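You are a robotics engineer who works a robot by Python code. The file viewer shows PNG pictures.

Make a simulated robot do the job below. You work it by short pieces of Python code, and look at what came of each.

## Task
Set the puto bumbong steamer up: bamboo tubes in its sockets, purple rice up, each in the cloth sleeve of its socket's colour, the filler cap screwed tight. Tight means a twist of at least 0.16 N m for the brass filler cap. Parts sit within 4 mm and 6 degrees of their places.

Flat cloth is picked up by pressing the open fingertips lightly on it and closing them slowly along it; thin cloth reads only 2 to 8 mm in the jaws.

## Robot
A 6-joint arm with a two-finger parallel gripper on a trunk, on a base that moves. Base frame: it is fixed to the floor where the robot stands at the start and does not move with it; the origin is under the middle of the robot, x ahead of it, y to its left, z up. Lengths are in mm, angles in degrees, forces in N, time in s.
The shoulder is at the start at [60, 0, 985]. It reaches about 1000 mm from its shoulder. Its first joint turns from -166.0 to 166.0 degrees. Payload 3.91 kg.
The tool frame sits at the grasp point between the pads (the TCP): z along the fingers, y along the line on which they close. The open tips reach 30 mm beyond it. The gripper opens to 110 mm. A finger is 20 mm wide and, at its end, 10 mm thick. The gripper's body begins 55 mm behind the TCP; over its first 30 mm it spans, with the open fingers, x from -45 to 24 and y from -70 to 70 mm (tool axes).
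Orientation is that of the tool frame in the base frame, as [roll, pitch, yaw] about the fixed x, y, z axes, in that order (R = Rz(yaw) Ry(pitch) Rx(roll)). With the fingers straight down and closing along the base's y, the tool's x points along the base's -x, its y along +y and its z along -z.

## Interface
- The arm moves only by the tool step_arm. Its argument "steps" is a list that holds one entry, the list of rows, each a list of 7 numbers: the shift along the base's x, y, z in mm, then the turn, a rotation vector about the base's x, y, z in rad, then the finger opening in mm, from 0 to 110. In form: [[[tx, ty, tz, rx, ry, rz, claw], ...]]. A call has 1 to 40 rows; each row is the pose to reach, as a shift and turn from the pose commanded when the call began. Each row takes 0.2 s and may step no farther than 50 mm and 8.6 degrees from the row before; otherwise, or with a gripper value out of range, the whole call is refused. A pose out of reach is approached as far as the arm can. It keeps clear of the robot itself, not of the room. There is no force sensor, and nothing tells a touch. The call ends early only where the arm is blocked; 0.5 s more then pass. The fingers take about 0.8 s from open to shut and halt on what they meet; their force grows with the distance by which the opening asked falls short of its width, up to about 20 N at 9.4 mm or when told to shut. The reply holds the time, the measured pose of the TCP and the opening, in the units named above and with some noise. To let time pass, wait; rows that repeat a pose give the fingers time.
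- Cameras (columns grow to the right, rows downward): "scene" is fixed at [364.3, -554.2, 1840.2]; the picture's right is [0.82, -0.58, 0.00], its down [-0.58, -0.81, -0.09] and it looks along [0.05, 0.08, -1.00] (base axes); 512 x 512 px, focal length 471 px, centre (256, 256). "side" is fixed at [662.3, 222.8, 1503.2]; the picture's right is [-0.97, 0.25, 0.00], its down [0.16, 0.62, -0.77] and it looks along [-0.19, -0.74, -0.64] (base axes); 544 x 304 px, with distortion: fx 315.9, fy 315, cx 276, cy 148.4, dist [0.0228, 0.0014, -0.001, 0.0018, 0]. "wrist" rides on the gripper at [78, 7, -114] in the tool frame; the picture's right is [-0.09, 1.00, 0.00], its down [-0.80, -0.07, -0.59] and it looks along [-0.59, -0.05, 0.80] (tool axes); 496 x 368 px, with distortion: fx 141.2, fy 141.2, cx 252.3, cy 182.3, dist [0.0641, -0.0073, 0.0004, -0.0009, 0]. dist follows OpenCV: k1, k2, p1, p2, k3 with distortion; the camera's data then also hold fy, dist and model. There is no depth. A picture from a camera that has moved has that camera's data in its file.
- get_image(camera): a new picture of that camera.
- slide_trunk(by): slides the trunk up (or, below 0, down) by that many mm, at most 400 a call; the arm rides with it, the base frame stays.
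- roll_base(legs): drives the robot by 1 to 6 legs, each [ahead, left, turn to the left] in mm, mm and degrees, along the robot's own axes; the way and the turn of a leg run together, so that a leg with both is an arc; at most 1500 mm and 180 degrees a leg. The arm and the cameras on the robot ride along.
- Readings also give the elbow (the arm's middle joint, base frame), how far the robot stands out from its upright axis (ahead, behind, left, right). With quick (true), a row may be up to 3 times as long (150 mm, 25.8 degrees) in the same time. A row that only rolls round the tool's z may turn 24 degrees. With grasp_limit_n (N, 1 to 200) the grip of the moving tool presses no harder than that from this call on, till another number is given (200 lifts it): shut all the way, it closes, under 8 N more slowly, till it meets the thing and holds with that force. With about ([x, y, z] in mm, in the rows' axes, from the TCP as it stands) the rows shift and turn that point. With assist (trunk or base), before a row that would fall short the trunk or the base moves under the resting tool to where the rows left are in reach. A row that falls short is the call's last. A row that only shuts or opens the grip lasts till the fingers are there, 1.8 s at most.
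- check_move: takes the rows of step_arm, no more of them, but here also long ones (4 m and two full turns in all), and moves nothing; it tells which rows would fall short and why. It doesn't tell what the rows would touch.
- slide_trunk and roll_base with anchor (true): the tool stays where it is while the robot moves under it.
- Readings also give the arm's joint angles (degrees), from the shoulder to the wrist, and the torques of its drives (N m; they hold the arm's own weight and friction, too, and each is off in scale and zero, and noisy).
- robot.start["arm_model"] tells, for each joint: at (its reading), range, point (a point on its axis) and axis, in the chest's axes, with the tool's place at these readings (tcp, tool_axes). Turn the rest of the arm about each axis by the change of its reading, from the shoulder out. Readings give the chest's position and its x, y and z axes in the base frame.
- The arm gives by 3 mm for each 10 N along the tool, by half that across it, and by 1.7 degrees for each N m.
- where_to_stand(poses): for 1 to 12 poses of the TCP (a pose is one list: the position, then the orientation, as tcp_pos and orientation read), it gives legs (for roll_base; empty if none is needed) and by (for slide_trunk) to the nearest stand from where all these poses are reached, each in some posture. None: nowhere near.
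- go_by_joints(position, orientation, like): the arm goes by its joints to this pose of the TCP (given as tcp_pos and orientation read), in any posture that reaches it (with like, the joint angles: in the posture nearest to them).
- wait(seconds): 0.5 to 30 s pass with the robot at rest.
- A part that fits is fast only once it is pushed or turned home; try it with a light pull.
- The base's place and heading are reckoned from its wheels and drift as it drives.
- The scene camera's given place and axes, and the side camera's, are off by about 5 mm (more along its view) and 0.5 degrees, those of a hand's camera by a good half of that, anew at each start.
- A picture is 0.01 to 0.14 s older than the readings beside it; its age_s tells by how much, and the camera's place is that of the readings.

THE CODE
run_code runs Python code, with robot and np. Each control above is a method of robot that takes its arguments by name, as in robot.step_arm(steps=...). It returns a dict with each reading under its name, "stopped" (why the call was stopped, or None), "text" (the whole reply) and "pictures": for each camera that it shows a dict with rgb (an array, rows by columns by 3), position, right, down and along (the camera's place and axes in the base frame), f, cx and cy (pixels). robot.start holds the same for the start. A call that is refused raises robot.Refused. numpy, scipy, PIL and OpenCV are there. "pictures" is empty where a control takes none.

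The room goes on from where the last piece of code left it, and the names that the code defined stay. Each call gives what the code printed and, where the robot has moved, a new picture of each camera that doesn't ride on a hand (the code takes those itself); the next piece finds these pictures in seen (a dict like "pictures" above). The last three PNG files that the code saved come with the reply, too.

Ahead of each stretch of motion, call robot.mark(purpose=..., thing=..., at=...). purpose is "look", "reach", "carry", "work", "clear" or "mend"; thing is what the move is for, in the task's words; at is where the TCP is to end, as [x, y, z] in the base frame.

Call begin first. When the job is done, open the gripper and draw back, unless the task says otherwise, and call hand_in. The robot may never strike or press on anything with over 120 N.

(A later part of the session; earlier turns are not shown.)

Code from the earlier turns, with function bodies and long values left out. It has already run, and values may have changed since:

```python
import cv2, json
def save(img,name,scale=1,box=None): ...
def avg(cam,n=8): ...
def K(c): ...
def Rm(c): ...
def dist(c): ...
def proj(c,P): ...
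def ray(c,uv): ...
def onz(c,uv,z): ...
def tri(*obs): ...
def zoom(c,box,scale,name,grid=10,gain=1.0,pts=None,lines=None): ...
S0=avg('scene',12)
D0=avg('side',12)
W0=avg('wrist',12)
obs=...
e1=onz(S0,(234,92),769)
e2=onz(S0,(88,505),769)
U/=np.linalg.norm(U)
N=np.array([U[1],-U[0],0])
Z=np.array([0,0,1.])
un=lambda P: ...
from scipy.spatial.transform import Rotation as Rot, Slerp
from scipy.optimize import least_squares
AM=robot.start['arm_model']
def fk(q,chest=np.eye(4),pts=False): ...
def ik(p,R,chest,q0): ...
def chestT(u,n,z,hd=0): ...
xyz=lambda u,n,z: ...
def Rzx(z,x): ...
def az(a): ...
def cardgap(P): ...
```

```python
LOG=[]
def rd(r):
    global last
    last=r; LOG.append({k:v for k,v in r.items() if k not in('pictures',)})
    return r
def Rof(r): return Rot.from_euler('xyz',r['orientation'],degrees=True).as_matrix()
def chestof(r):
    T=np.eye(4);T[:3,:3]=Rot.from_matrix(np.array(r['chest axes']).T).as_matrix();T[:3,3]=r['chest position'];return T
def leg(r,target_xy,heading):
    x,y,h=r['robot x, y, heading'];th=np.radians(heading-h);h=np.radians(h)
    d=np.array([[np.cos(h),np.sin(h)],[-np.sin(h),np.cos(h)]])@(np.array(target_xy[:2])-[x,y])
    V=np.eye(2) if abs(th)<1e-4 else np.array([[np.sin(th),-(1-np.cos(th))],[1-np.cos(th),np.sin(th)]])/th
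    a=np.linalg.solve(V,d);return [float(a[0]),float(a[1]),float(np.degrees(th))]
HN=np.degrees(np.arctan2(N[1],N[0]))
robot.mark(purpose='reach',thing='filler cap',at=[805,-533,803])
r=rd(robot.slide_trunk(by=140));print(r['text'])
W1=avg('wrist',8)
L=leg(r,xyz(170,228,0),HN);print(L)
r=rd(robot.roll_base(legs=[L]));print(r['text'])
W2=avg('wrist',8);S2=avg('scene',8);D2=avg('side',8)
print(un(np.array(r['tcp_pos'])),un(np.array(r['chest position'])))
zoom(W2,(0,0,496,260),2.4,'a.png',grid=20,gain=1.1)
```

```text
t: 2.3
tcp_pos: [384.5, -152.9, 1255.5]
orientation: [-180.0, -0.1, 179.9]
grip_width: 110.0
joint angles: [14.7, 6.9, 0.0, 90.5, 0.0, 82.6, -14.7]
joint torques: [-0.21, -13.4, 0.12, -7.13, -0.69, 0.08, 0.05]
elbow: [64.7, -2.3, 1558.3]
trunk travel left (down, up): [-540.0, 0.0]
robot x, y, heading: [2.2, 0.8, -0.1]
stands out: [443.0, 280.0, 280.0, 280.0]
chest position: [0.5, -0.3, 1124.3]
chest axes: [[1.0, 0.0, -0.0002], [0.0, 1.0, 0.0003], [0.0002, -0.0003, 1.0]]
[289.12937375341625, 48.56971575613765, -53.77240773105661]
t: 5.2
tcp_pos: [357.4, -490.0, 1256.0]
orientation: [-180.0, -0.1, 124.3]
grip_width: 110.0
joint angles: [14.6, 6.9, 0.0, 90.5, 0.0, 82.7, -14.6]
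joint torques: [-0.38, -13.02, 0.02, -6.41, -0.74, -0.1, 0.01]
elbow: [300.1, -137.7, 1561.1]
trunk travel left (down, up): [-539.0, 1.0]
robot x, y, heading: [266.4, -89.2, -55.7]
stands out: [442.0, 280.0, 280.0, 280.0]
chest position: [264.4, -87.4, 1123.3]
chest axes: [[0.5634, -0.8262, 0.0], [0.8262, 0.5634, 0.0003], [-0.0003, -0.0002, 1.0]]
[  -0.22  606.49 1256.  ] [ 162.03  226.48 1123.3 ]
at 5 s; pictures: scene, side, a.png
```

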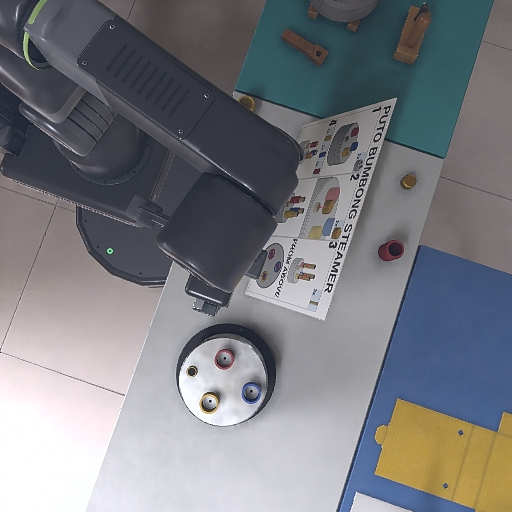

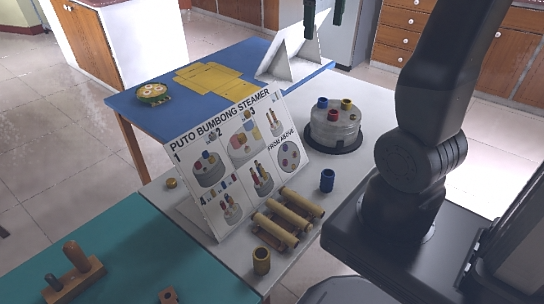

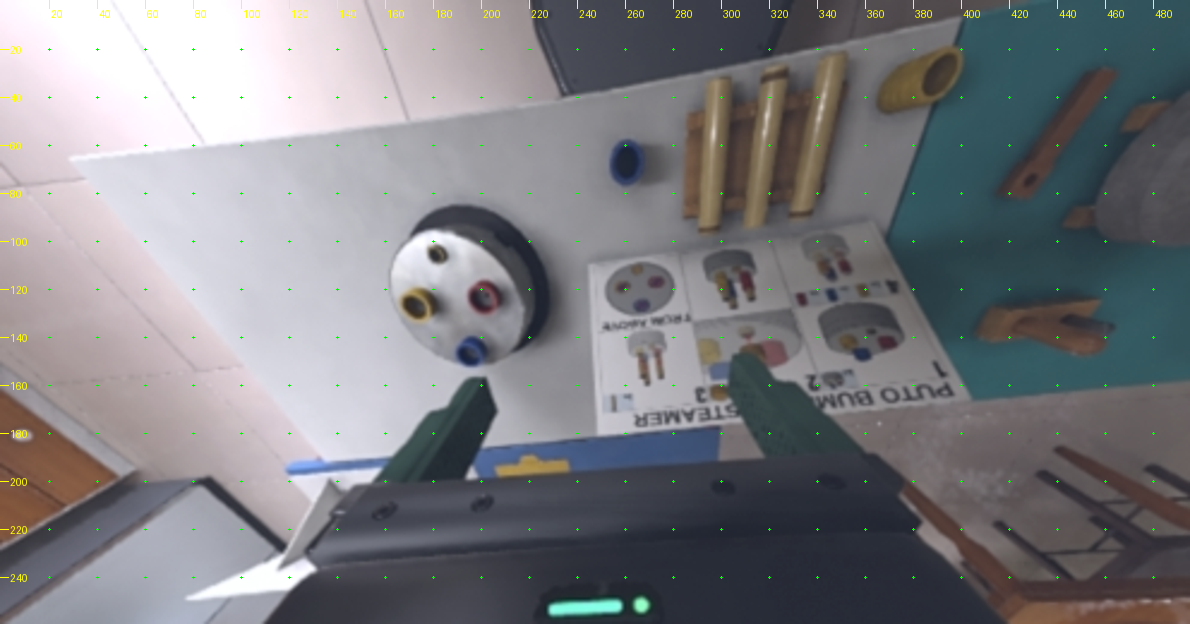

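```python
PT={k:tri(*o)[0] for k,o in obs.items()}
pts=[proj(W2,p)[0] for p in PT.values()]
zoom(W2,(150,10,410,190),4.6,'a.png',grid=20,gain=1.1,pts=pts)
T,P=fk(last['joint angles'],chestof(last),True);print(T[:3,3],last['tcp_pos'],P[3],P[5])
ya=np.cross(Z,(P[5]-P[3]));ya/=np.linalg.norm(ya)
lines=[proj(S2,[P[3]+ya*o,P[5]+ya*o]) for o in (-50,0,50,100)]
zoom(S2,(0,0,330,330),3,'b.png',grid=20,gain=1.5,lines=lines)
zoom(D2,(290,85,375,165),10,'c.png',gain=1.2)
```

```text
[ 355.65 -490.12 1255.47] [357.4, -490.0, 1256.0] [ 298.93 -138.44 1556.3 ] [ 355.75 -490.39 1460.47]
at 5 s; pictures: a.png, b.png, c.png
```

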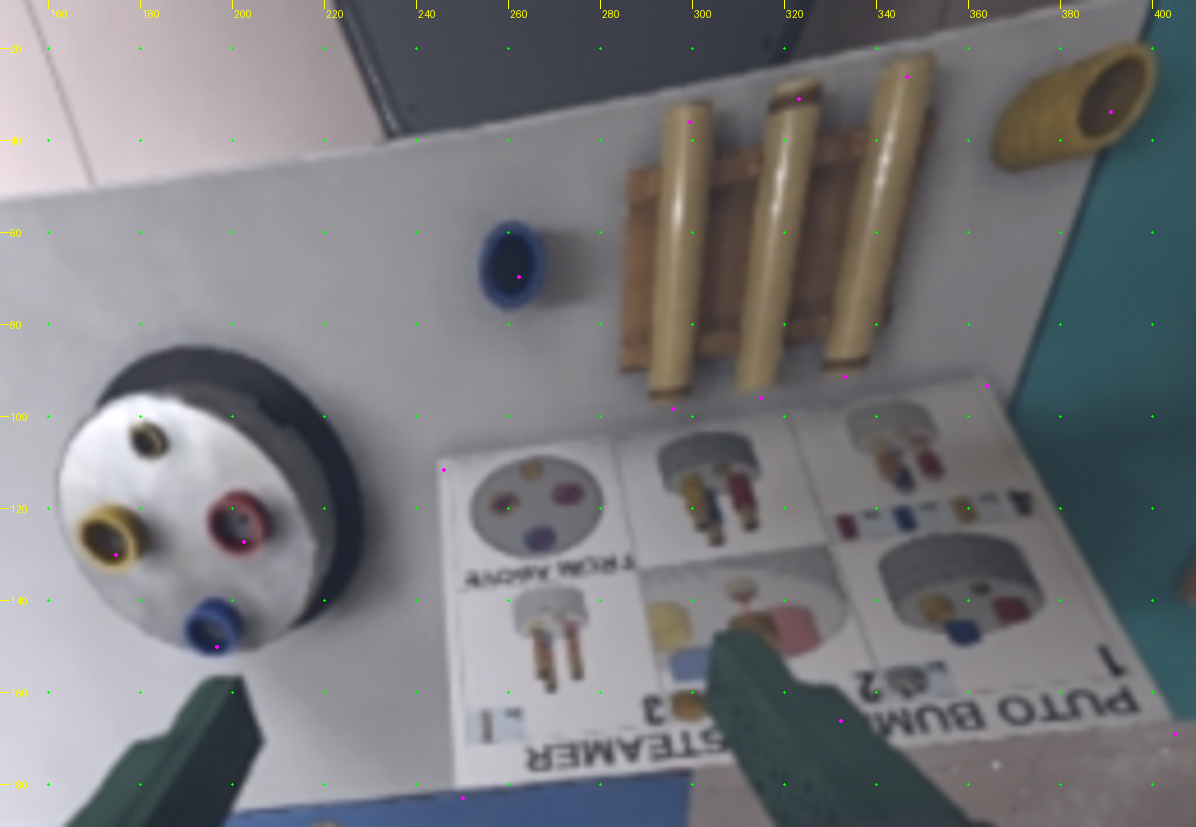

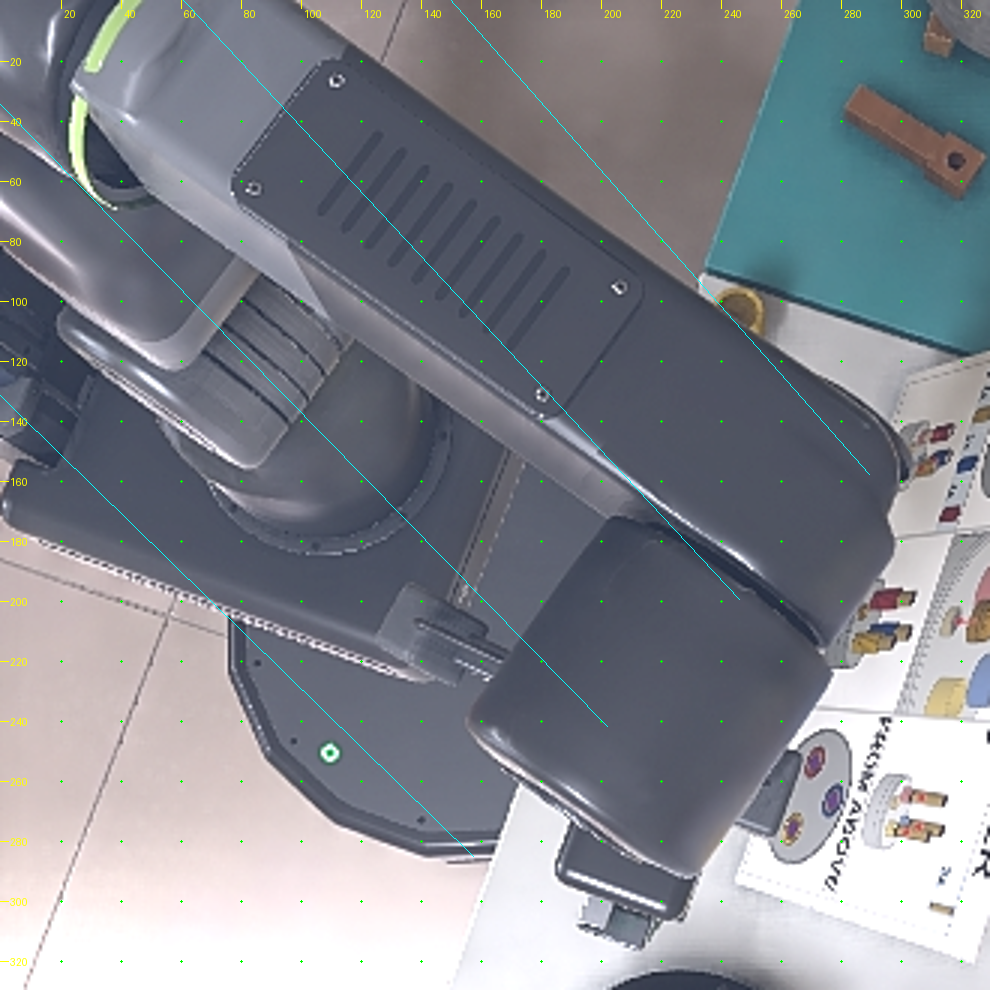

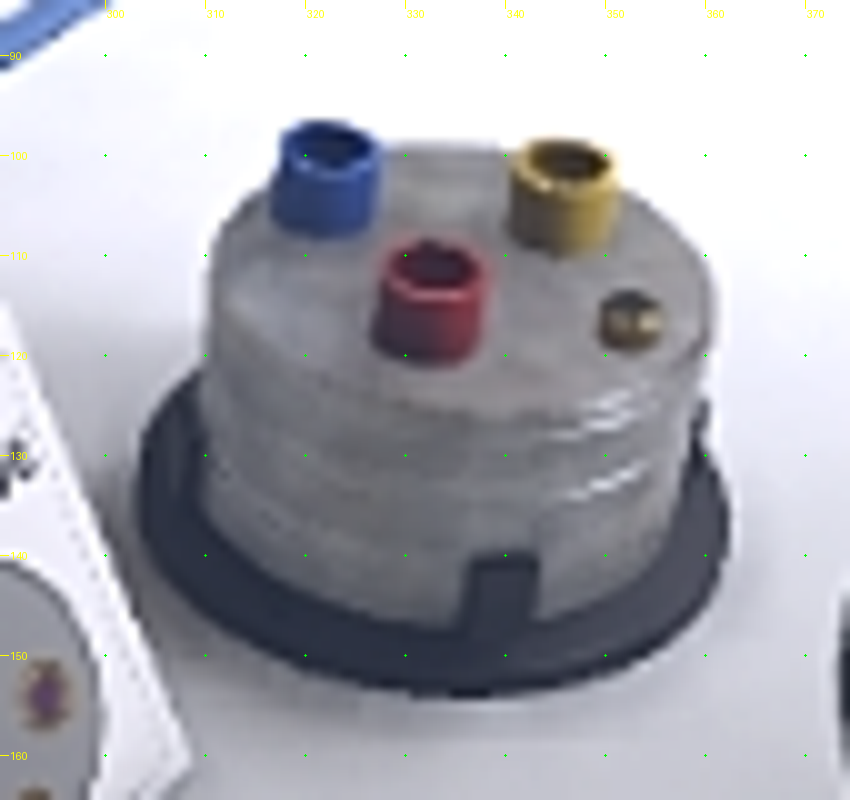

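```python
from scipy.interpolate import PchipInterpolator
cmd={'p':np.array(last['tcp_pos'],float),'R':Rof(last),'g':110.}
def plan(wps,v=45,w=8.0,ease=2.0,smooth=25,start=None):
    """wps: list of (p,R,g). Smooth path through them; returns list of (p,R,g) rows."""
    s0=start or (cmd['p'],cmd['R'],cmd['g'])
    W=[s0]+[(np.array(p,float),R,float(g)) for p,R,g in wps]
    P=[];Q=[];G=[]
    for (p0,R0,g0),(p1,R1,g1) in zip(W[:-1],W[1:]):
        rv=Rot.from_matrix(R1@R0.T).as_rotvec()
        n=max(2,int(max(np.linalg.norm(p1-p0)/v,np.degrees(np.linalg.norm(rv))/w)*45))
        for t in np.arange(n)/n:
            P.append(p0+(p1-p0)*t);Q.append((Rot.from_rotvec(rv*t)*Rot.from_matrix(R0)).as_quat());G.append(g0+(g1-g0)*t)
    P.append(W[-1][0]);Q.append(Rot.from_matrix(W[-1][1]).as_quat());G.append(W[-1][2])
    P=np.array(P);Q=np.array(Q);G=np.array(G)
    for i in range(1,len(Q)):
        if Q[i]@Q[i-1]<0:Q[i]*=-1
    if smooth and len(wps)>1:
        from scipy.ndimage import gaussian_filter1d as gf
        def sm(A):
            k=min(len(A)-1,4*smooth);E=np.r_[2*A[0]-A[k:0:-1],A,2*A[-1]-A[-2:-k-2:-1]]
            return gf(E,smooth,axis=0,mode='nearest')[k:k+len(A)]
        P=sm(P);Q=sm(Q);P[0]=W[0][0];P[-1]=W[-1][0]
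    RR=Rot.from_quat(Q)
    ds=np.maximum(np.linalg.norm(np.diff(P,axis=0),axis=1)/v,np.degrees((RR[1:]*RR[:-1].inv()).magnitude())/w)+1e-9
    s=np.r_[0,np.cumsum(ds)];L=s[-1]
    n=int(np.ceil(L+ease)) if L>0.05 else 1
    t=np.linspace(0,n,n*50+1);e=min(ease,n/2)+1e-6
    vel=np.clip(np.minimum(t,n-t)/e,0,1);c=np.r_[0,np.cumsum((vel[1:]+vel[:-1])/2)];c=c/c[-1]*L
    out=[]
    for k in range(1,n+1):
        x=c[k*50];f=lambda A:np.array([np.interp(x,s,A[:,j]) for j in range(A.shape[1])])
        out.append((f(P),Rot.from_quat(f(Q)).as_matrix(),float(np.interp(x,s,G))))
    out[-1]=W[-1]
    return out
def torows(tr):
    return [[*map(float,p-cmd['p']),*map(float,Rot.from_matrix(R@cmd['R'].T).as_rotvec()),float(g)] for p,R,g in tr]
def show(r):
    p=np.array(r['tcp_pos']);print('t',r['t'],'stopped',r['stopped'],'tcp',p,'un',un(p),'err',p-cmd['p'],'rot err',np.degrees(Rot.from_matrix(Rof(r)@cmd['R'].T).as_rotvec()),'grip',r['grip_width'])
    print('  q',r['joint angles'],'tau',r['joint torques'],'trunk',r['trunk travel left (down, up)'])
def run(tr,**kw):
    assert len(tr)<=40,len(tr)
    r=rd(robot.step_arm(steps=[torows(tr)],**kw))
    cmd.update(p=tr[-1][0].copy(),R=tr[-1][1].copy(),g=tr[-1][2])
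    show(r)
    if r['stopped']: print(r['text'])
    return r
def chk(tr): 
    r=robot.check_move(steps=[torows(tr)]);print(len(tr),'rows:',r['text']);return r
def sim(tr,every=3):
    q=np.array(last['joint angles'],float);C=chestof(last);mx=0
    for i,(p,R,g) in enumerate(tr):
        q1,e=ik(p,R,C,q);mx=max(mx,np.abs(q1-q).max());q=q1;T,P=fk(q,C,True)
        if i%every==0 or i==len(tr)-1: print(i,un(p).round(0),'q',q.round(0),'e',round(e,1),'card',round(cardgap(P)),'wrist',un(P[5]).round(0))
    print('max joint step',mx)
def snap(n=6):
    c=avg('wrist',n);c['tcp']=np.array(last['tcp_pos']);c['R']=Rof(last);c['cmdp']=cmd['p'].copy();c['cmdR']=cmd['R'].copy();return c
Rcap=Rzx(-Z,-U)
tr=plan([(xyz(300,875,1130),Rzx(-Z,az(-100)),60),(xyz(336,903,1060),Rcap,56),(xyz(336,903,960),Rcap,56)])
sim(tr);chk(tr)
```

```text
0 [   7.  613. 1253.] q [ 13.   7.   0.  90.  -0.  82. -15.] e 0.0 card 463 wrist [   7.  613. 1458.]
3 [  83.  681. 1221.] q [ -0.  14.   0.  88.  -0.  78. -23.] e 0.0 card 411 wrist [  83.  681. 1426.]
6 [ 166.  755. 1186.] q [-10.  24.   0.  81.  -0.  74. -35.] e 0.0 card 364 wrist [ 166.  755. 1391.]
9 [ 249.  829. 1152.] q [-18.  36.   0.  69.   0.  75. -50.] e 0.0 card 332 wrist [ 249.  829. 1357.]
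12 [ 323.  893. 1084.] q [-23.  49.   0.  57.   0.  73. -65.] e 0.0 card 283 wrist [ 323.  893. 1289.]
15 [336. 903. 971.] q [-24.  59.   0.  59.   0.  62. -68.] e 0.0 card 189 wrist [ 336.  903. 1176.]
16 [336. 903. 960.] q [-24.  60.   0.  59.   0.  61. -68.] e 0.0 card 181 wrist [ 336.  903. 1165.]
max joint step 5.578979068540718
17 rows: every row is in reach
at 5 s; pictures: scene, side
```

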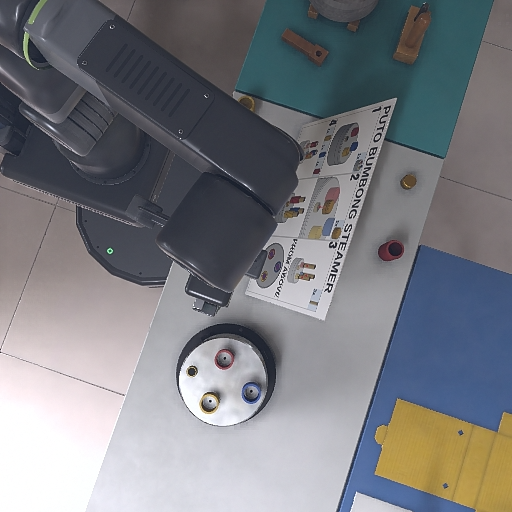

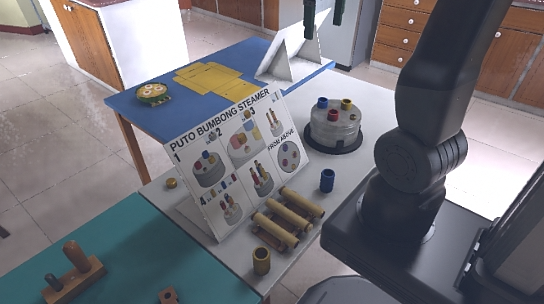

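```python
robot.mark(purpose='reach',thing='filler cap',at=[805,-533,803])
r=run(tr)
W3=snap()
pts=[proj(W3,PT['cap'])[0],proj(W3,xyz(167,909,834))[0]]
zoom(W3,(0,0,496,260),2.4,'a.png',grid=20,gain=1.2,pts=pts)
c=proj(W3,PT['cap'])[0].astype(int)
zoom(W3,(c[0]-30,c[1]-30,c[0]+30,c[1]+30),14,'b.png',grid=5,gain=1.2,pts=pts)
```

```text
t 9.6 stopped None tcp [ 803.4 -533.   960. ] un [334.66 904.18 960.  ] err [-0.38 -1.74  0.  ] rot err [ 0.16  0.12 -0.23] grip 55.8
  q [-23.3, 59.5, 0.0, 59.4, -0.1, 61.2, -68.3] tau [0.1, -37.84, 0.02, -5.08, -0.6, -0.02, -0.09] trunk [-539.0, 1.0]
at 10 s; pictures: scene, side, a.png, b.png
```

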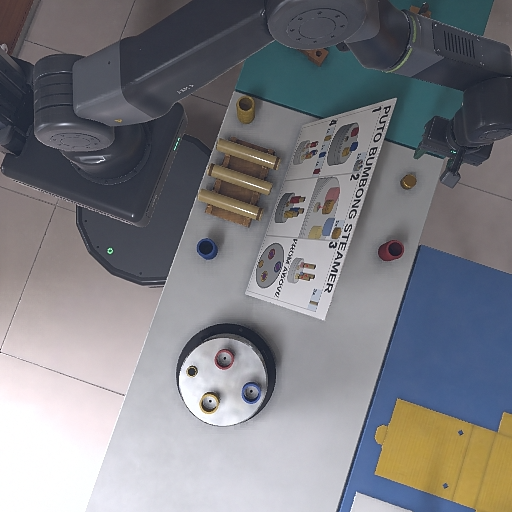

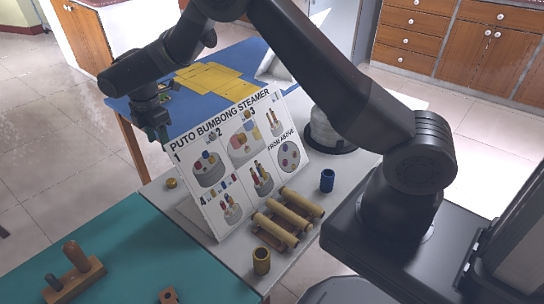

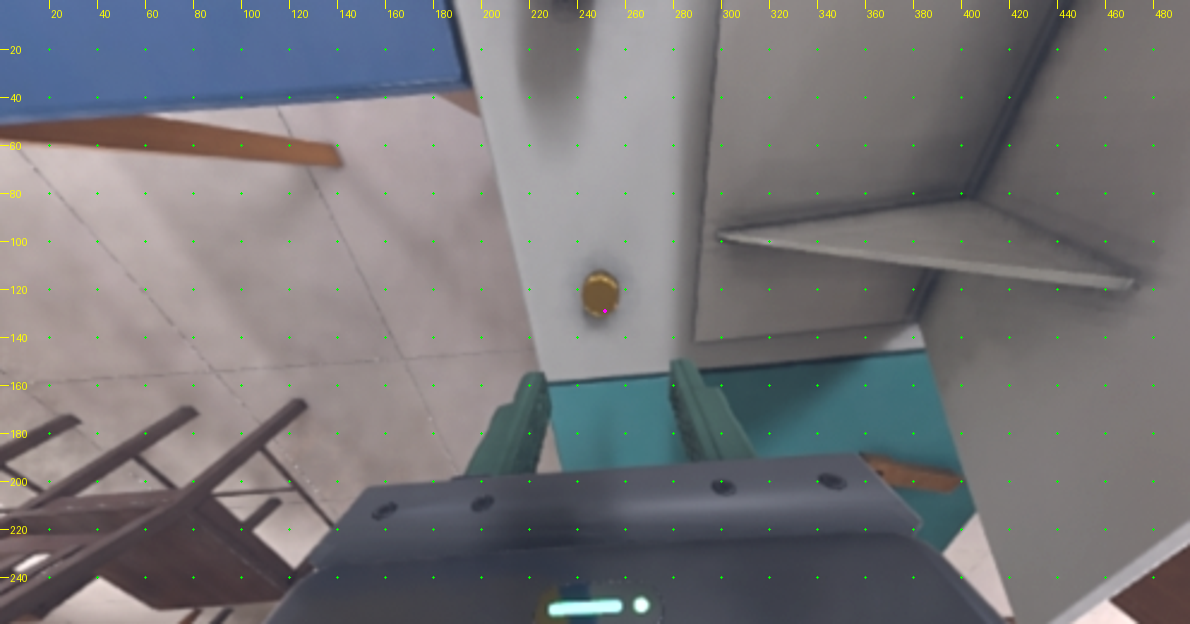

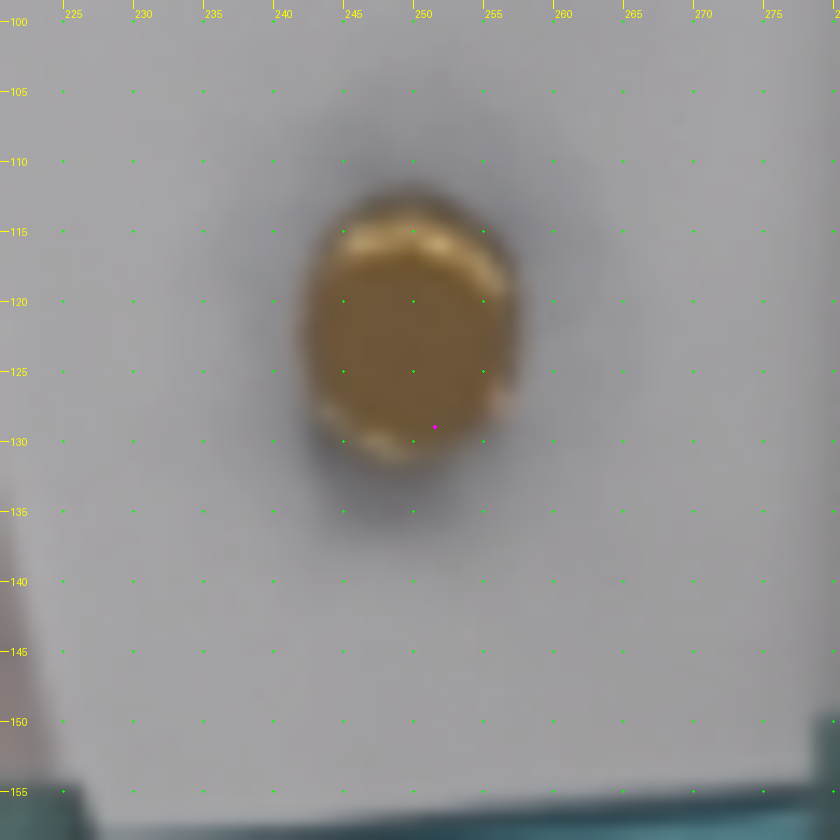

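```python
def handeye(c,p,R):
    return R.T@(c['position']-p), Rm(c)@R
t0,R0=handeye(W3,W3['tcp'],W3['R']);print(t0,R0.round(4).tolist())
t00,R00=handeye(W0,np.array(robot.start['tcp_pos']),Rof(robot.start));print(t00,R00.round(4).tolist())
def toolcam(c,t=t0,R=R0):
    d=dict(c);d['position']=np.array(t);d['right'],d['down'],d['along']=R;return d
def fing(g):
    L=[]
    for s in(-1,1):
        y0=s*g/2;y1=s*(g/2+10)
        L.append([(10,y0,30),(10,y1,30),(-10,y1,30),(-10,y0,30),(10,y0,30),(10,y0,15),(10,y0,0),(10,y0,-15),(10,y0,-30)])
        L.append([(-10,y0,30),(-10,y0,15),(-10,y0,0),(-10,y0,-15)])
    return L
c=toolcam(W3);zoom(c,(185,140,325,205),9,'a.png',grid=5,gain=1.6,lines=[proj(c,l) for l in fing(56)])
c=toolcam(W2);zoom(c,(150,135,370,205),6,'b.png',grid=10,gain=1.6,lines=[proj(c,l) for l in fing(110)])
```

```text
[  79.72    6.75 -115.48] [[-0.0868, 0.9962, 0.0014], [-0.8016, -0.0691, -0.5939], [-0.5916, -0.0527, 0.8045]]
[  78.71    7.16 -113.26] [[-0.0849, 0.9964, -0.0002], [-0.8012, -0.0684, -0.5945], [-0.5923, -0.0503, 0.8041]]
at 10 s; pictures: a.png, b.png
```

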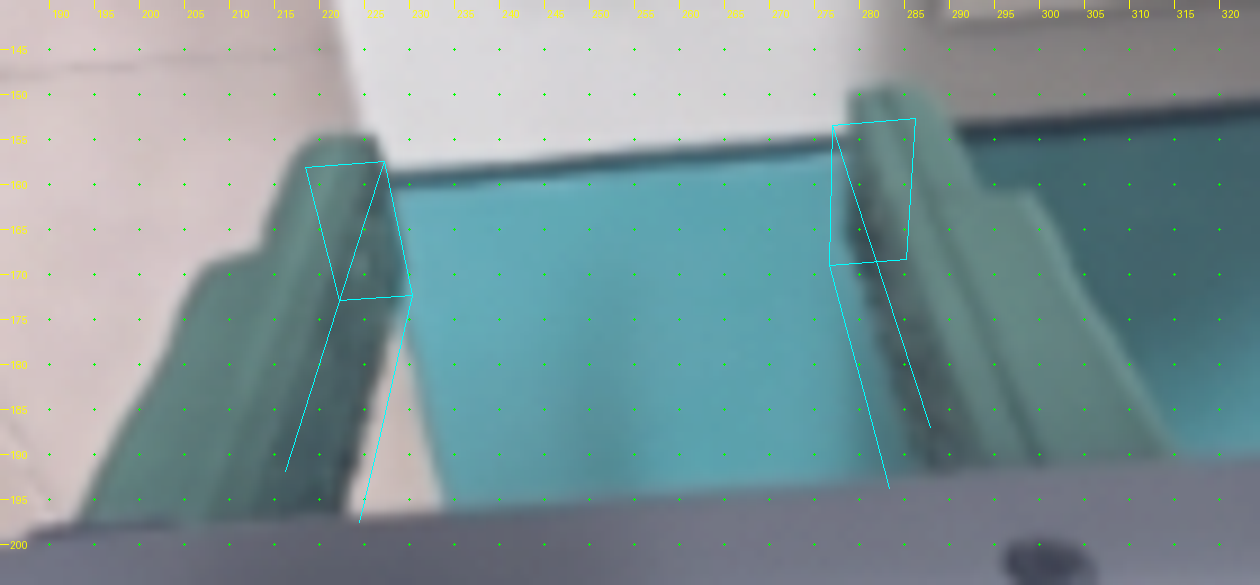

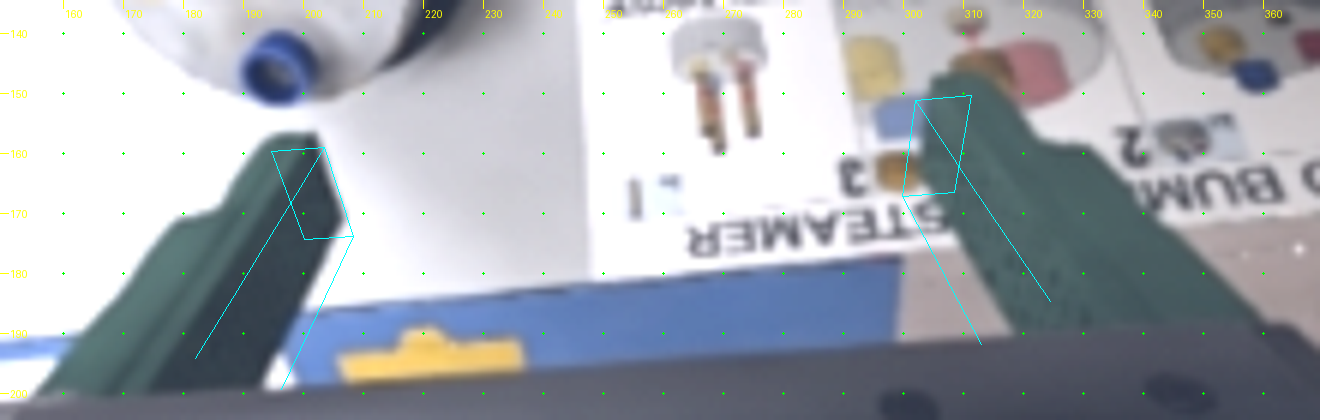

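```python
for i in range(2):
    r=robot.get_image(camera='wrist');print(r['pictures']['wrist']['position'],r['pictures']['wrist']['along'].round(4).tolist())
print(W3['position'],W3['cmdp']+W3['cmdR']@np.array([78,7,-114]),W3['tcp']+W3['R']@np.array([78,7,-114]))
for W_,l in ((W1,LOG[0]),(W2,LOG[1])):
    t,R=handeye(W_,np.array(l['tcp_pos']),Rof(l));print(t,R.round(4).tolist())
zoom(W1,(40,10,280,200),5,'a.png',grid=10,gain=1.2)
zoom(W2,(155,78,260,185),10,'b.png',grid=5,gain=1.1)
zoom(W2,(245,10,410,185),7,'c.png',grid=10,gain=1.3)
```

```text
[ 735.1 -574.6 1075.5] [0.5084, 0.3065, -0.8047]
[ 735.1 -574.6 1075.5] [0.5084, 0.3065, -0.8047]
[ 735.1 -574.6 1075.5] [ 736.66 -571.59 1074.  ] [ 736.35 -573.39 1074.02]
[  78.91    6.76 -113.26] [[-0.0851, 0.9964, -0.0009], [-0.8014, -0.069, -0.5942], [-0.5921, -0.0499, 0.8043]]
[  78.5     5.35 -114.26] [[-0.0887, 0.9961, -0.0007], [-0.801, -0.0718, -0.5944], [-0.5921, -0.0522, 0.8042]]
at 10 s; pictures: a.png, b.png, c.png
```

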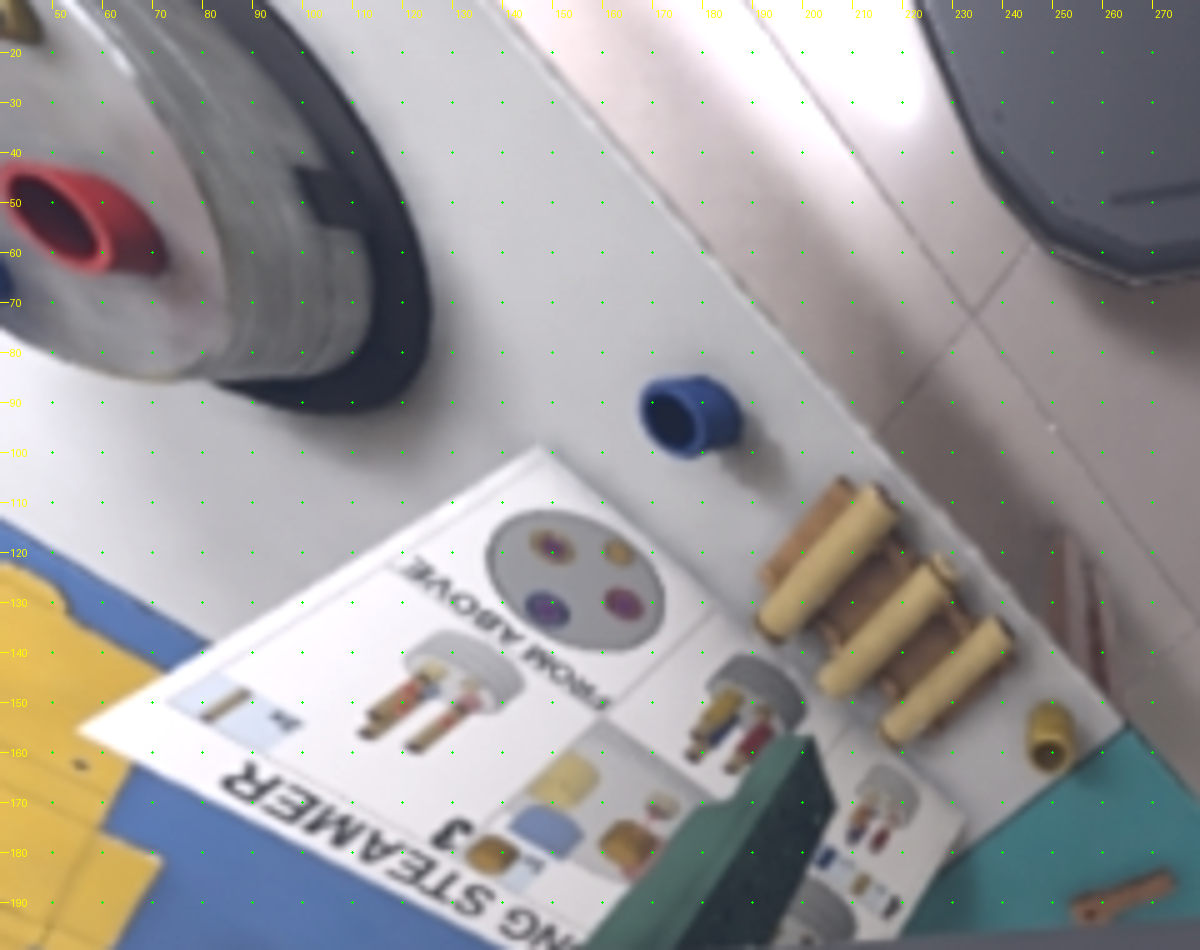

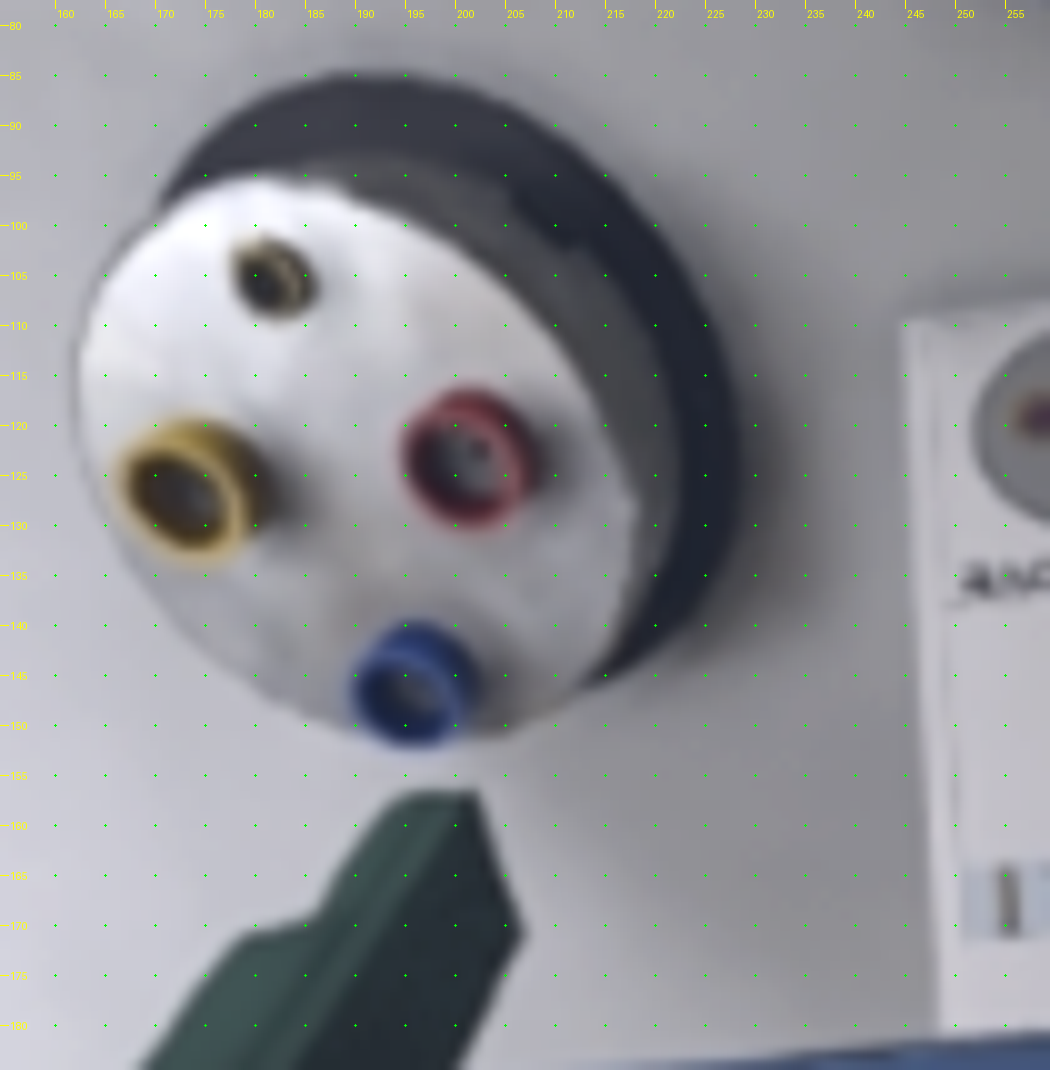

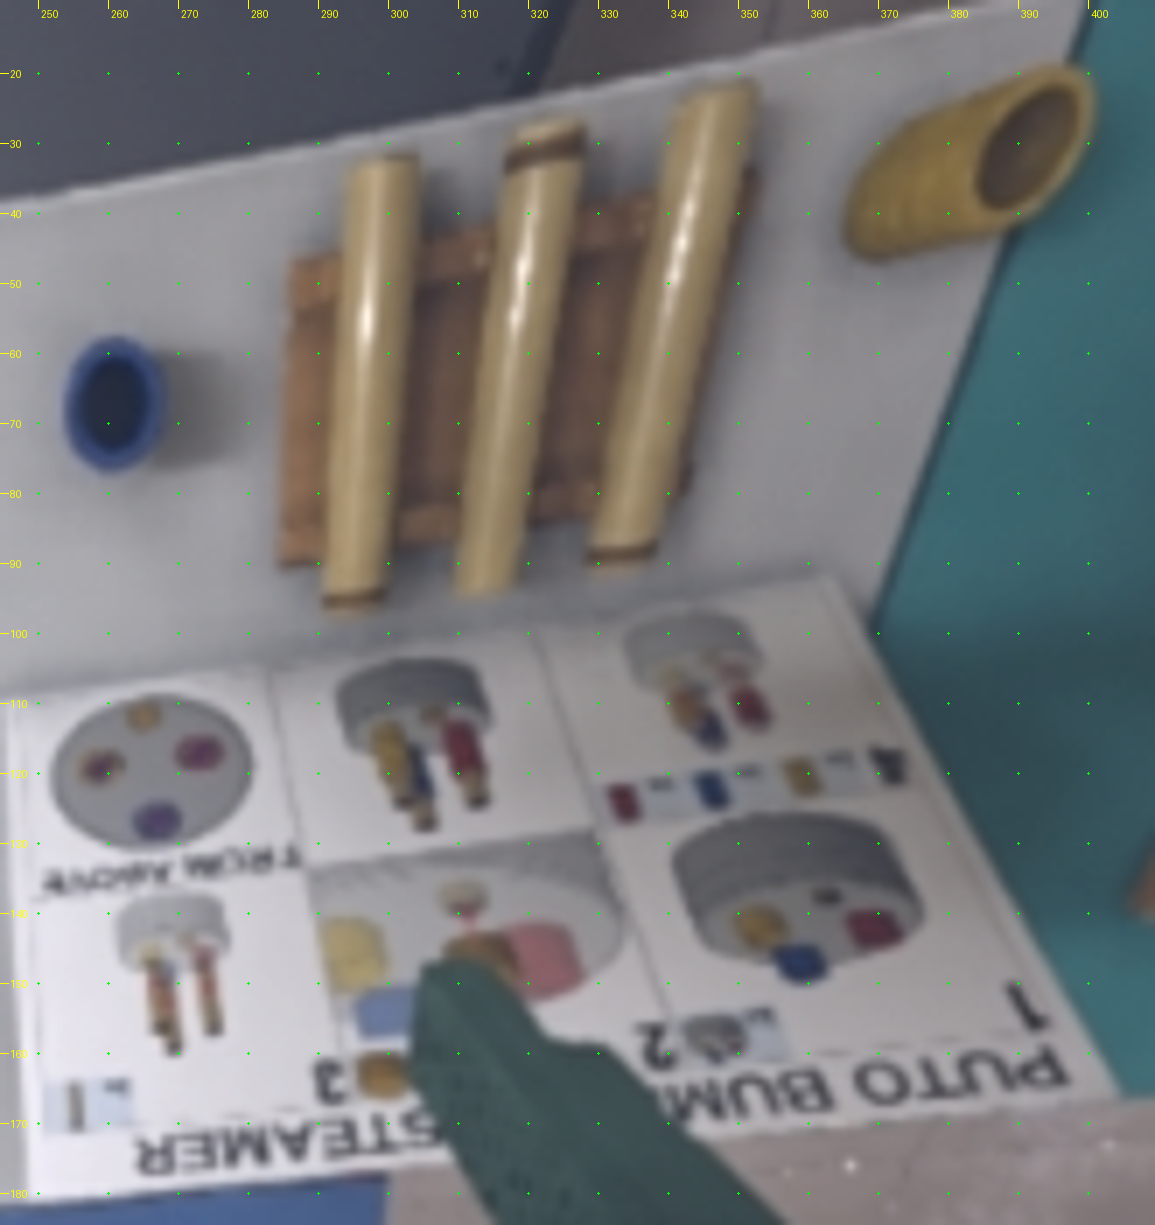

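```python
src=r'''
from scipy.ndimage import map_coordinates, gaussian_filter
HE_t=np.array([78.4,6.7,-114.0]); HE_R=Rot.from_matrix(np.array([[-0.0864,0.9963,0],[-0.8013,-0.0696,-0.5942],[-0.592,-0.0513,0.8043]])).as_matrix()
def rv(v):
    v=np.radians(np.asarray(v,float));return cv2.Rodrigues(v)[0]
def pj(cam,P):
    pos,R,c=cam;Q=(P-pos)@R.T;x=Q[:,0]/Q[:,2];y=Q[:,1]/Q[:,2];k1,k2,p1,p2,k3=c['_d'];r2=x*x+y*y;s=1+r2*(k1+r2*(k2+r2*k3))
    return np.c_[c['f']*(x*s+2*p1*x*y+p2*(r2+2*x*x))+c['cx']+c.get('_o',0),c.get('fy',c['f'])*(y*s+p1*(r2+2*y*y)+2*p2*x*y)+c['cy']+c.get('_o',0)]
class BA:
    def __init__(s): s.x={};s.x0={};s.sig={};s.views={};s.items=[];s.pts=[];s.stand={};s.extra=[]
    def par(s,k,v,sig):
        v=np.atleast_1d(np.array(v,float));s.x[k]=v.copy();s.x0[k]=v.copy();s.sig[k]=np.ones_like(v)*sig
    def view(s,name,c,kind,stand=None,pose=None,sp=0.6,sr=0.12):
        c['_d']=dist(c);v=dict(c=c,kind=kind,stand=stand,img=c['rgb'].astype(float))
        if kind=='wrist':
            Rt=Rm(c).T@HE_R;pt=c['position']-Rt@HE_t
            if pose is None and 'tcp' in c: pose=(c['tcp'],c['R'])
            if pose is not None:
                Rt=Rot.from_matrix([Rt,pose[1]]).mean().as_matrix();pt=(pt+pose[0])/2
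            v['p'],v['R']=pt,Rt;s.par('v_'+name,np.zeros(6),np.r_[[sp]*3,[sr]*3])
        else: v['R0']=Rm(c)
        s.views[name]=v
    def odo(s,st,x=None):
        x=x or s.x
        if st is None: return np.eye(3),np.zeros(3)
        o=x['odo'+st];b=s.stand[st];R=rv([o[4],o[5],o[3]]);return R,b+o[:3]-R@b
    def torep(s,st,P):
        R,t=s.odo(st);return (np.array(P)-t)@R
    def tool(s,name,x=None):
        x=x or s.x;v=s.views[name];d=x['v_'+name];R,t=s.odo(v['stand'],x)
        return R@(v['p']+d[:3])+t,R@rv(d[3:])@v['R']
    def cam(s,name,x=None):
        x=x or s.x;v=s.views[name];c=v['c']
        if v['kind']=='wrist':
            p,R=s.tool(name,x);h=x['he'];return p+R@(HE_t+h[:3]),HE_R@rv(h[3:]).T@R.T,c
        h=x[v['kind']];return c['position']+h[:3],v['R0']@rv(h[3:]).T,c
    def camd(s,name):
        p,R,c=s.cam(name);d=dict(c);d['position']=p;d['right'],d['down'],d['along']=R;return d
    # geometry: fn(x)-> (C top centre, a unit axis pointing out of that face, r outer, ri inner, h)
    def curve(s,g,cam,kind,t):
        C,a,r,ri,h=g;e1=np.cross(a,[0.3,0.5,0.81]);e1/=np.linalg.norm(e1);e2=np.cross(a,e1)
        d=cam[0]-C;dp=d-a*(d@a);D=np.linalg.norm(dp);f1=dp/D;f2=np.cross(a,f1)
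        if kind in('s+','s-'):
            an=np.arccos(min(1,r/D))*(1 if kind=='s+' else -1);return C+r*(np.cos(an)*f1+np.sin(an)*f2)-np.outer(t*h,a)
        rr=ri if kind=='in' else r;c0=C-(h*a if kind=='bot' else 0);t=np.radians(t)
        return c0+rr*(np.outer(np.cos(t),f1)+np.outer(np.sin(t),f2))
    def add(s,view,fn,kind,t0,t1,w=1,tag='',mask=None): s.items.append(dict(view=view,fn=fn,kind=kind,t0=t0,t1=t1,w=w,tag=tag,mask=mask,e=None))
    def detect(s,rad=2.0,only=None,thr=5):
        for it in s.items:
            if only and not only(it): continue
            cam=s.cam(it['view']);g=it['fn'](s.x);img=s.views[it['view']]['img']
            uv=pj(cam,s.curve(g,cam,it['kind'],np.linspace(it['t0'],it['t1'],30)));L=np.linalg.norm(np.diff(uv,axis=0),axis=1).sum()
            n=int(np.clip(L/1.5,4,40));t=it['t0']+(np.arange(n)+.5)/n*(it['t1']-it['t0']);dt=(it['t1']-it['t0'])*1e-3
            uv=pj(cam,s.curve(g,cam,it['kind'],t));T=pj(cam,s.curve(g,cam,it['kind'],t+dt))-uv;T/=np.linalg.norm(T,axis=1)[:,None]+1e-12;nn=np.c_[T[:,1],-T[:,0]]
            o=np.arange(-rad-.6,rad+.61,.1);X=uv[:,None]+o[None,:,None]*nn[:,None]
            if 'spl' not in s.views[it['view']]:
                from scipy.ndimage import spline_filter
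                s.views[it['view']]['spl']=[spline_filter(gaussian_filter(img[...,k],0.45)) for k in range(3)]
            pr=np.mean([np.stack([map_coordinates(q,[X[...,1]+k*T[:,1:2],X[...,0]+k*T[:,:1]],order=3,prefilter=False,mode='nearest') for q in s.views[it['view']]['spl']],-1) for k in(-.6,0,.6)],0)
            G=pr[:,10:]-pr[:,:-10];oo=o[5:-5];m=G.mean(-1,keepdims=True);G=np.sqrt((m**2).sum(-1)+2.0*((G-m)**2).sum(-1))
            pk=(G[:,1:-1]>=G[:,:-2])&(G[:,1:-1]>G[:,2:]);sc=np.where(pk,G[:,1:-1]*np.exp(-.5*(oo[1:-1]/rad)**2),0);j=sc.argmax(1)
            ok=(sc.max(1)>thr)&(uv[:,0]>3)&(uv[:,1]>3)&(uv[:,0]<img.shape[1]-4)&(uv[:,1]<img.shape[0]-4)
            if it['mask'] is not None: ok&=it['mask'](uv)
            it['e']=(t[ok],(uv+oo[1:-1][j][:,None]*nn)[ok],nn[ok])
    def res(s,x,keys=None,act=None):
        cams={};out=[]
        def cm(k):
            if k not in cams: cams[k]=s.cam(k,x)
            return cams[k]
        for it in s.items:
            if it['e'] is None or len(it['e'][0])==0 or (act and not act(it)): continue
            t,e,nn=it['e'];cam=cm(it['view']);r=((pj(cam,s.curve(it['fn'](x),cam,it['kind'],t))-e)*nn).sum(1);it['r']=r
            z=r/0.35;out.append(it['w']*min(1,np.sqrt(6/len(t)))*np.sign(z)*np.sqrt(2*np.log1p(z*z/2)))
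        for p in s.pts:
            if act and not act(p): continue
            if p['view']=='tool':
                h=x['he'];cam=(HE_t+h[:3],HE_R@rv(h[3:]).T,p['c'])
            else: cam=cm(p['view'])
            r=pj(cam,np.atleast_2d(p['fn'](x)))[0]-p['uv'];p['r']=r;z=r/p['s'];out.append(np.sign(z)*np.sqrt(4*np.log1p(z*z/4)))
        for f in s.extra: out.append(np.atleast_1d(f(x)))
        for k in keys: out.append((x[k]-s.x0[k])/s.sig[k])
        return np.concatenate(out)
    def pt(s,view,fn,uv,sg=0.5,tag='',c=None): s.pts.append(dict(view=view,fn=fn,uv=np.array(uv,float),s=sg,tag=tag,c=c))
    def solve(s,keys=None,act=None,nit=8):
        keys=keys or list(s.x);sz=[len(s.x[k]) for k in keys];ix=np.cumsum([0]+sz)
        def un_(v):
            x=dict(s.x);x.update({k:v[ix[i]:ix[i+1]] for i,k in enumerate(keys)});return x
        r=least_squares(lambda v:s.res(un_(v),keys,act),np.concatenate([s.x[k] for k in keys]),x_scale='jac',max_nfev=nit,diff_step=None)
        s.x=un_(r.x);sd=np.sqrt(np.diag(np.linalg.inv(r.jac.T@r.jac)));s.sd={k:sd[ix[i]:ix[i+1]] for i,k in enumerate(keys)};s.res(s.x,keys,act);return r.cost
    def rep(s,keys=None):
        for k in keys or s.x:
            if keys or not k.startswith('v_'): print(k,s.x[k],'+-',s.sd.get(k))
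    def draw(s,view,box,scale,name,gain=1.2):
        cam=s.cam(view);L=[];P=[]
        for it in s.items:
            if it['view']==view:
                L.append(pj(cam,s.curve(it['fn'](s.x),cam,it['kind'],np.linspace(it['t0'],it['t1'],50))))
                if it['e'] is not None: P+=list(it['e'][1])
        for p in s.pts:
            if p['view']==view: q=pj(cam,np.atleast_2d(p['fn'](s.x)))[0];L+=[[q-[1,0],q+[1,0]],[q-[0,1],q+[0,1]]]
        zoom(cam[2],box,scale,name,grid=10,gain=gain,pts=P,lines=L)
'''
open('ba.py','w').write(src);exec(src)
B=BA()
B.par('he',np.zeros(6),np.r_[[2.]*3,[.3]*3]);B.par('scene',np.zeros(6),np.r_[4,4,8,[.5]*3]);B.par('side',np.zeros(6),np.r_[[6]*3,[.5]*3])
B.stand['A']=np.array([266,-89,0.]);B.par('odoA',np.zeros(6),np.array([8,8,.3,.8,.02,.02]))
B.view('S0',S0,'scene');B.view('D0',D2,'side')
B.view('W0',W0,'wrist',None,(np.array(robot.start['tcp_pos']),Rof(robot.start)))
B.view('W1',W1,'wrist',None,(np.array(LOG[0]['tcp_pos']),Rof(LOG[0])))
B.view('W2',W2,'wrist','A',(np.array(LOG[1]['tcp_pos']),Rof(LOG[1])))
B.view('W3',W3,'wrist','A')
B.par('zt',769,10);B.par('sock',[903,19,14.5,26],10);B.par('slv',[65,19,14.5],10);B.par('capd',[20,15.5],10)
for k in 'RBY':B.par('s'+k,PT['sock'+k][:2],20)
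B.par('lB',PT['slB'][:2],20);B.par('lY',PT['slY'][:2],20);B.par('lR',[671,-636],20);B.par('cap',PT['cap'][:2],20);B.par('neck',[178.7,-593.7,888,11],20)
sock=lambda k:(lambda x:(np.r_[x['s'+k],x['sock'][0]],Z,x['sock'][1],x['sock'][2],x['sock'][3]))
slv=lambda k:(lambda x:(np.r_[x['l'+k],x['zt']+x['slv'][0]],Z,x['slv'][1],x['slv'][2],x['slv'][0]))
capf=lambda x:(np.r_[x['cap'],x['zt']+x['capd'][0]],Z,x['capd'][1],0,x['capd'][0])
neck=lambda x:(x['neck'][:3],Z,x['neck'][3],x['neck'][3]-2.5,x['neck'][2]-x['sock'][0]+x['sock'][3])
top=lambda f:(lambda x:f(x)[0])
for k in ['cardBR','cardTL','cardTR','cardBL']:B.par(k,PT[k],30)
G=lambda k:(lambda x:x[k])
for v,uvs in {'S0':[(223.5,359.3),(250.5,393.7),(208.3,403.8),(191,371),(205.3,246.8),(245,103.3),(394.5,248.5),(409.3,180)],
 'D0':[(333,111),(322.5,99),(346,100.7),(352.6,115.3),(327.5,172.2),(260.8,252.3),None,(170.8,180.5)],
 'W0':[None]*4+[(147.5,99.2),(248.7,179.5),None,None],
 'W1':[(51,52.7),None,None,None,(174.2,94.3),(249.5,160),None,None],
 'W2':[(200.4,124.3),(195.3,147.3),(172.8,127.8),(181,105.5),(260.6,67.2),(391.5,30.3),None,None],
 'W3':[None]*7+[(249.4,123.3)]}.items():
    for f,uv,tg in zip([sock('R'),sock('B'),sock('Y'),neck,slv('B'),slv('Y'),slv('R'),capf],uvs,['sR','sB','sY','neck','lB','lY','lR','cap']):
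        if uv:B.pt(v,top(f),uv,0.5,tg)
for v,k,uv in [('S0','cardBR',(245.3,293.5)),('D0','cardBR',(308.5,160.5)),('W0','cardBR',(116.5,104.5)),('W1','cardBR',(147.3,98.5)),('W2','cardBR',(244.5,109.3)),
 ('S0','cardTL',(396.5,97.5)),('D0','cardTL',(163,145)),('W2','cardTL',(404.7,166.2)),('S0','cardTR',(325.5,320.5)),('W1','cardTR',(54.5,155.5)),('W2','cardTR',(248.3,181)),
 ('D0','cardBL',(218.5,242.5)),('W1','cardBL',(232.3,173)),('W2','cardBL',(363,92))]: B.pt(v,G(k),uv,0.7,k)
B.par('fing',[0.5,0,0],[1,.5,.5])
for g,sx,sy,uv in [(56,1,-1,(226.2,154.4)),(56,1,1,(278.8,149.6)),(110,1,-1,(202.2,156.5)),(110,1,1,(304.5,147.2)),(110,-1,-1,(207.0,171.0)),(56,-1,-1,(229,169.3))]:
    B.pt('tool',(lambda x,g=g,sx=sx,sy=sy:np.array([sx*(10+x['fing'][1]),sy*(g/2+x['fing'][0]),30+x['fing'][2]])),uv,0.4,'fing',c=W3)
print(B.solve(nit=30));B.rep()
for p in B.pts: print(p['view'],p['tag'],p['r'],end='; ')
```

```text
10.71497676320258
he [-2.48 -0.35 -0.49  0.06 -0.28  0.32] +- [0.84 0.52 1.18 0.15 0.19 0.16]
scene [-3.56  1.26  2.99 -0.19  0.   -0.01] +- [3.26 3.4  3.   0.2  0.2  0.22]
side [ 0.6   1.11  1.37  0.25 -0.1   0.03] +- [4.03 3.4  4.01 0.27 0.25 0.22]
odoA [ 1.92 -0.15 -0.01  0.26  0.    0.  ] +- [2.52 2.54 0.3  0.23 0.02 0.02]
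zt [763.54] +- [6.1]
sock [894.48  19.    14.5   26.  ] +- [ 2.86 10.   10.   10.  ]
slv [64.68 19.   14.5 ] +- [ 5.96 10.   10.  ]
capd [14.86 15.5 ] +- [ 6.16 10.  ]
sR [ 240.47 -613.84] +- [2.12 2.86]
sB [ 246.04 -699.15] +- [2.35 3.14]
sY [ 167.45 -667.5 ] +- [2.42 3.12]
lB [ 337.86 -399.39] +- [1.7  2.08]
lY [ 593.26 -185.74] +- [2.02 1.71]
lR [ 670.11 -638.76] +- [2.75 3.04]
cap [ 808.81 -536.19] +- [2.52 2.8 ]
neck [ 172.1  -596.36  878.09   11.  ] +- [ 2.37  2.92  3.68 20.  ]
cardBR [ 349.13 -529.86  763.82] +- [2.11 2.81 3.76]
cardTL [ 776.97 -404.39 1024.88] +- [2.58 2.52 2.84]
cardTR [ 437.59 -653.53 1022.89] +- [2.08 2.86 2.89]
cardBL [ 690.36 -284.11  761.68] +- [2.67 2.42 3.98]
fing [ 1.05 -0.26  0.01] +- [0.38 0.22 0.49]
S0 sR [-0.19  0.01]; S0 sB [-0.05 -0.14]; S0 sY [ 0.19 -0.03]; S0 neck [0.   0.03]; S0 lB [0.2  0.14]; S0 lY [ 0.03 -0.01]; S0 lR [-0. -0.]; S0 cap [0.32 0.07]; D0 sR [-0.11  0.4 ]; D0 sB [-0.05  0.07]; D0 sY [ 0.03 -0.14]; D0 neck [ 0.01 -0.08]; D0 lB [ 0.17 -0.  ]; D0 lY [0.09 0.01]; D0 cap [0.04 0.05]; W0 lB [0.13 0.1 ]; W0 lY [-0.09 -0.06]; W1 sR [-0.17  0.07]; W1 lB [-0.14 -0.4 ]; W1 lY [-0.01  0.64]; W2 sR [0.18 0.1 ]; W2 sB [-0.24  0.25]; W2 sY [-0.09 -0.25]; W2 neck [ 0.09 -0.06]; W2 lB [ 0.34 -0.03]; W2 lY [-0.09 -0.13]; W3 cap [ 0.24 -0.04]; S0 cardBR [-0.21  0.07]; D0 cardBR [ 0.06 -0.07]; W0 cardBR [ 0.13 -0.18]; W1 cardBR [-0.07  0.1 ]; W2 cardBR [0.37 0.36]; S0 cardTL [-0.36 -0.45]; D0 cardTL [-0.29 -0.19]; W2 cardTL [-0.55  0.16]; S0 cardTR [-0.42  0.31]; W1 cardTR [0.22 0.21]; W2 cardTR [0.22 0.53]; D0 cardBL [-0.1  -0.14]; W1 cardBL [ 0.25 -0.04]; W2 cardBL [-0.1  -0.09]; tool fing [-0.16 -0.11]; tool fing [0.02 0.17]; tool fing [-0.24 -0.31]; tool fing [-0.08  0.19]; tool fing [0.04 0.02]; tool fing [0.41 0.01];
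at 10 s; pictures: none, as the robot has not moved
```

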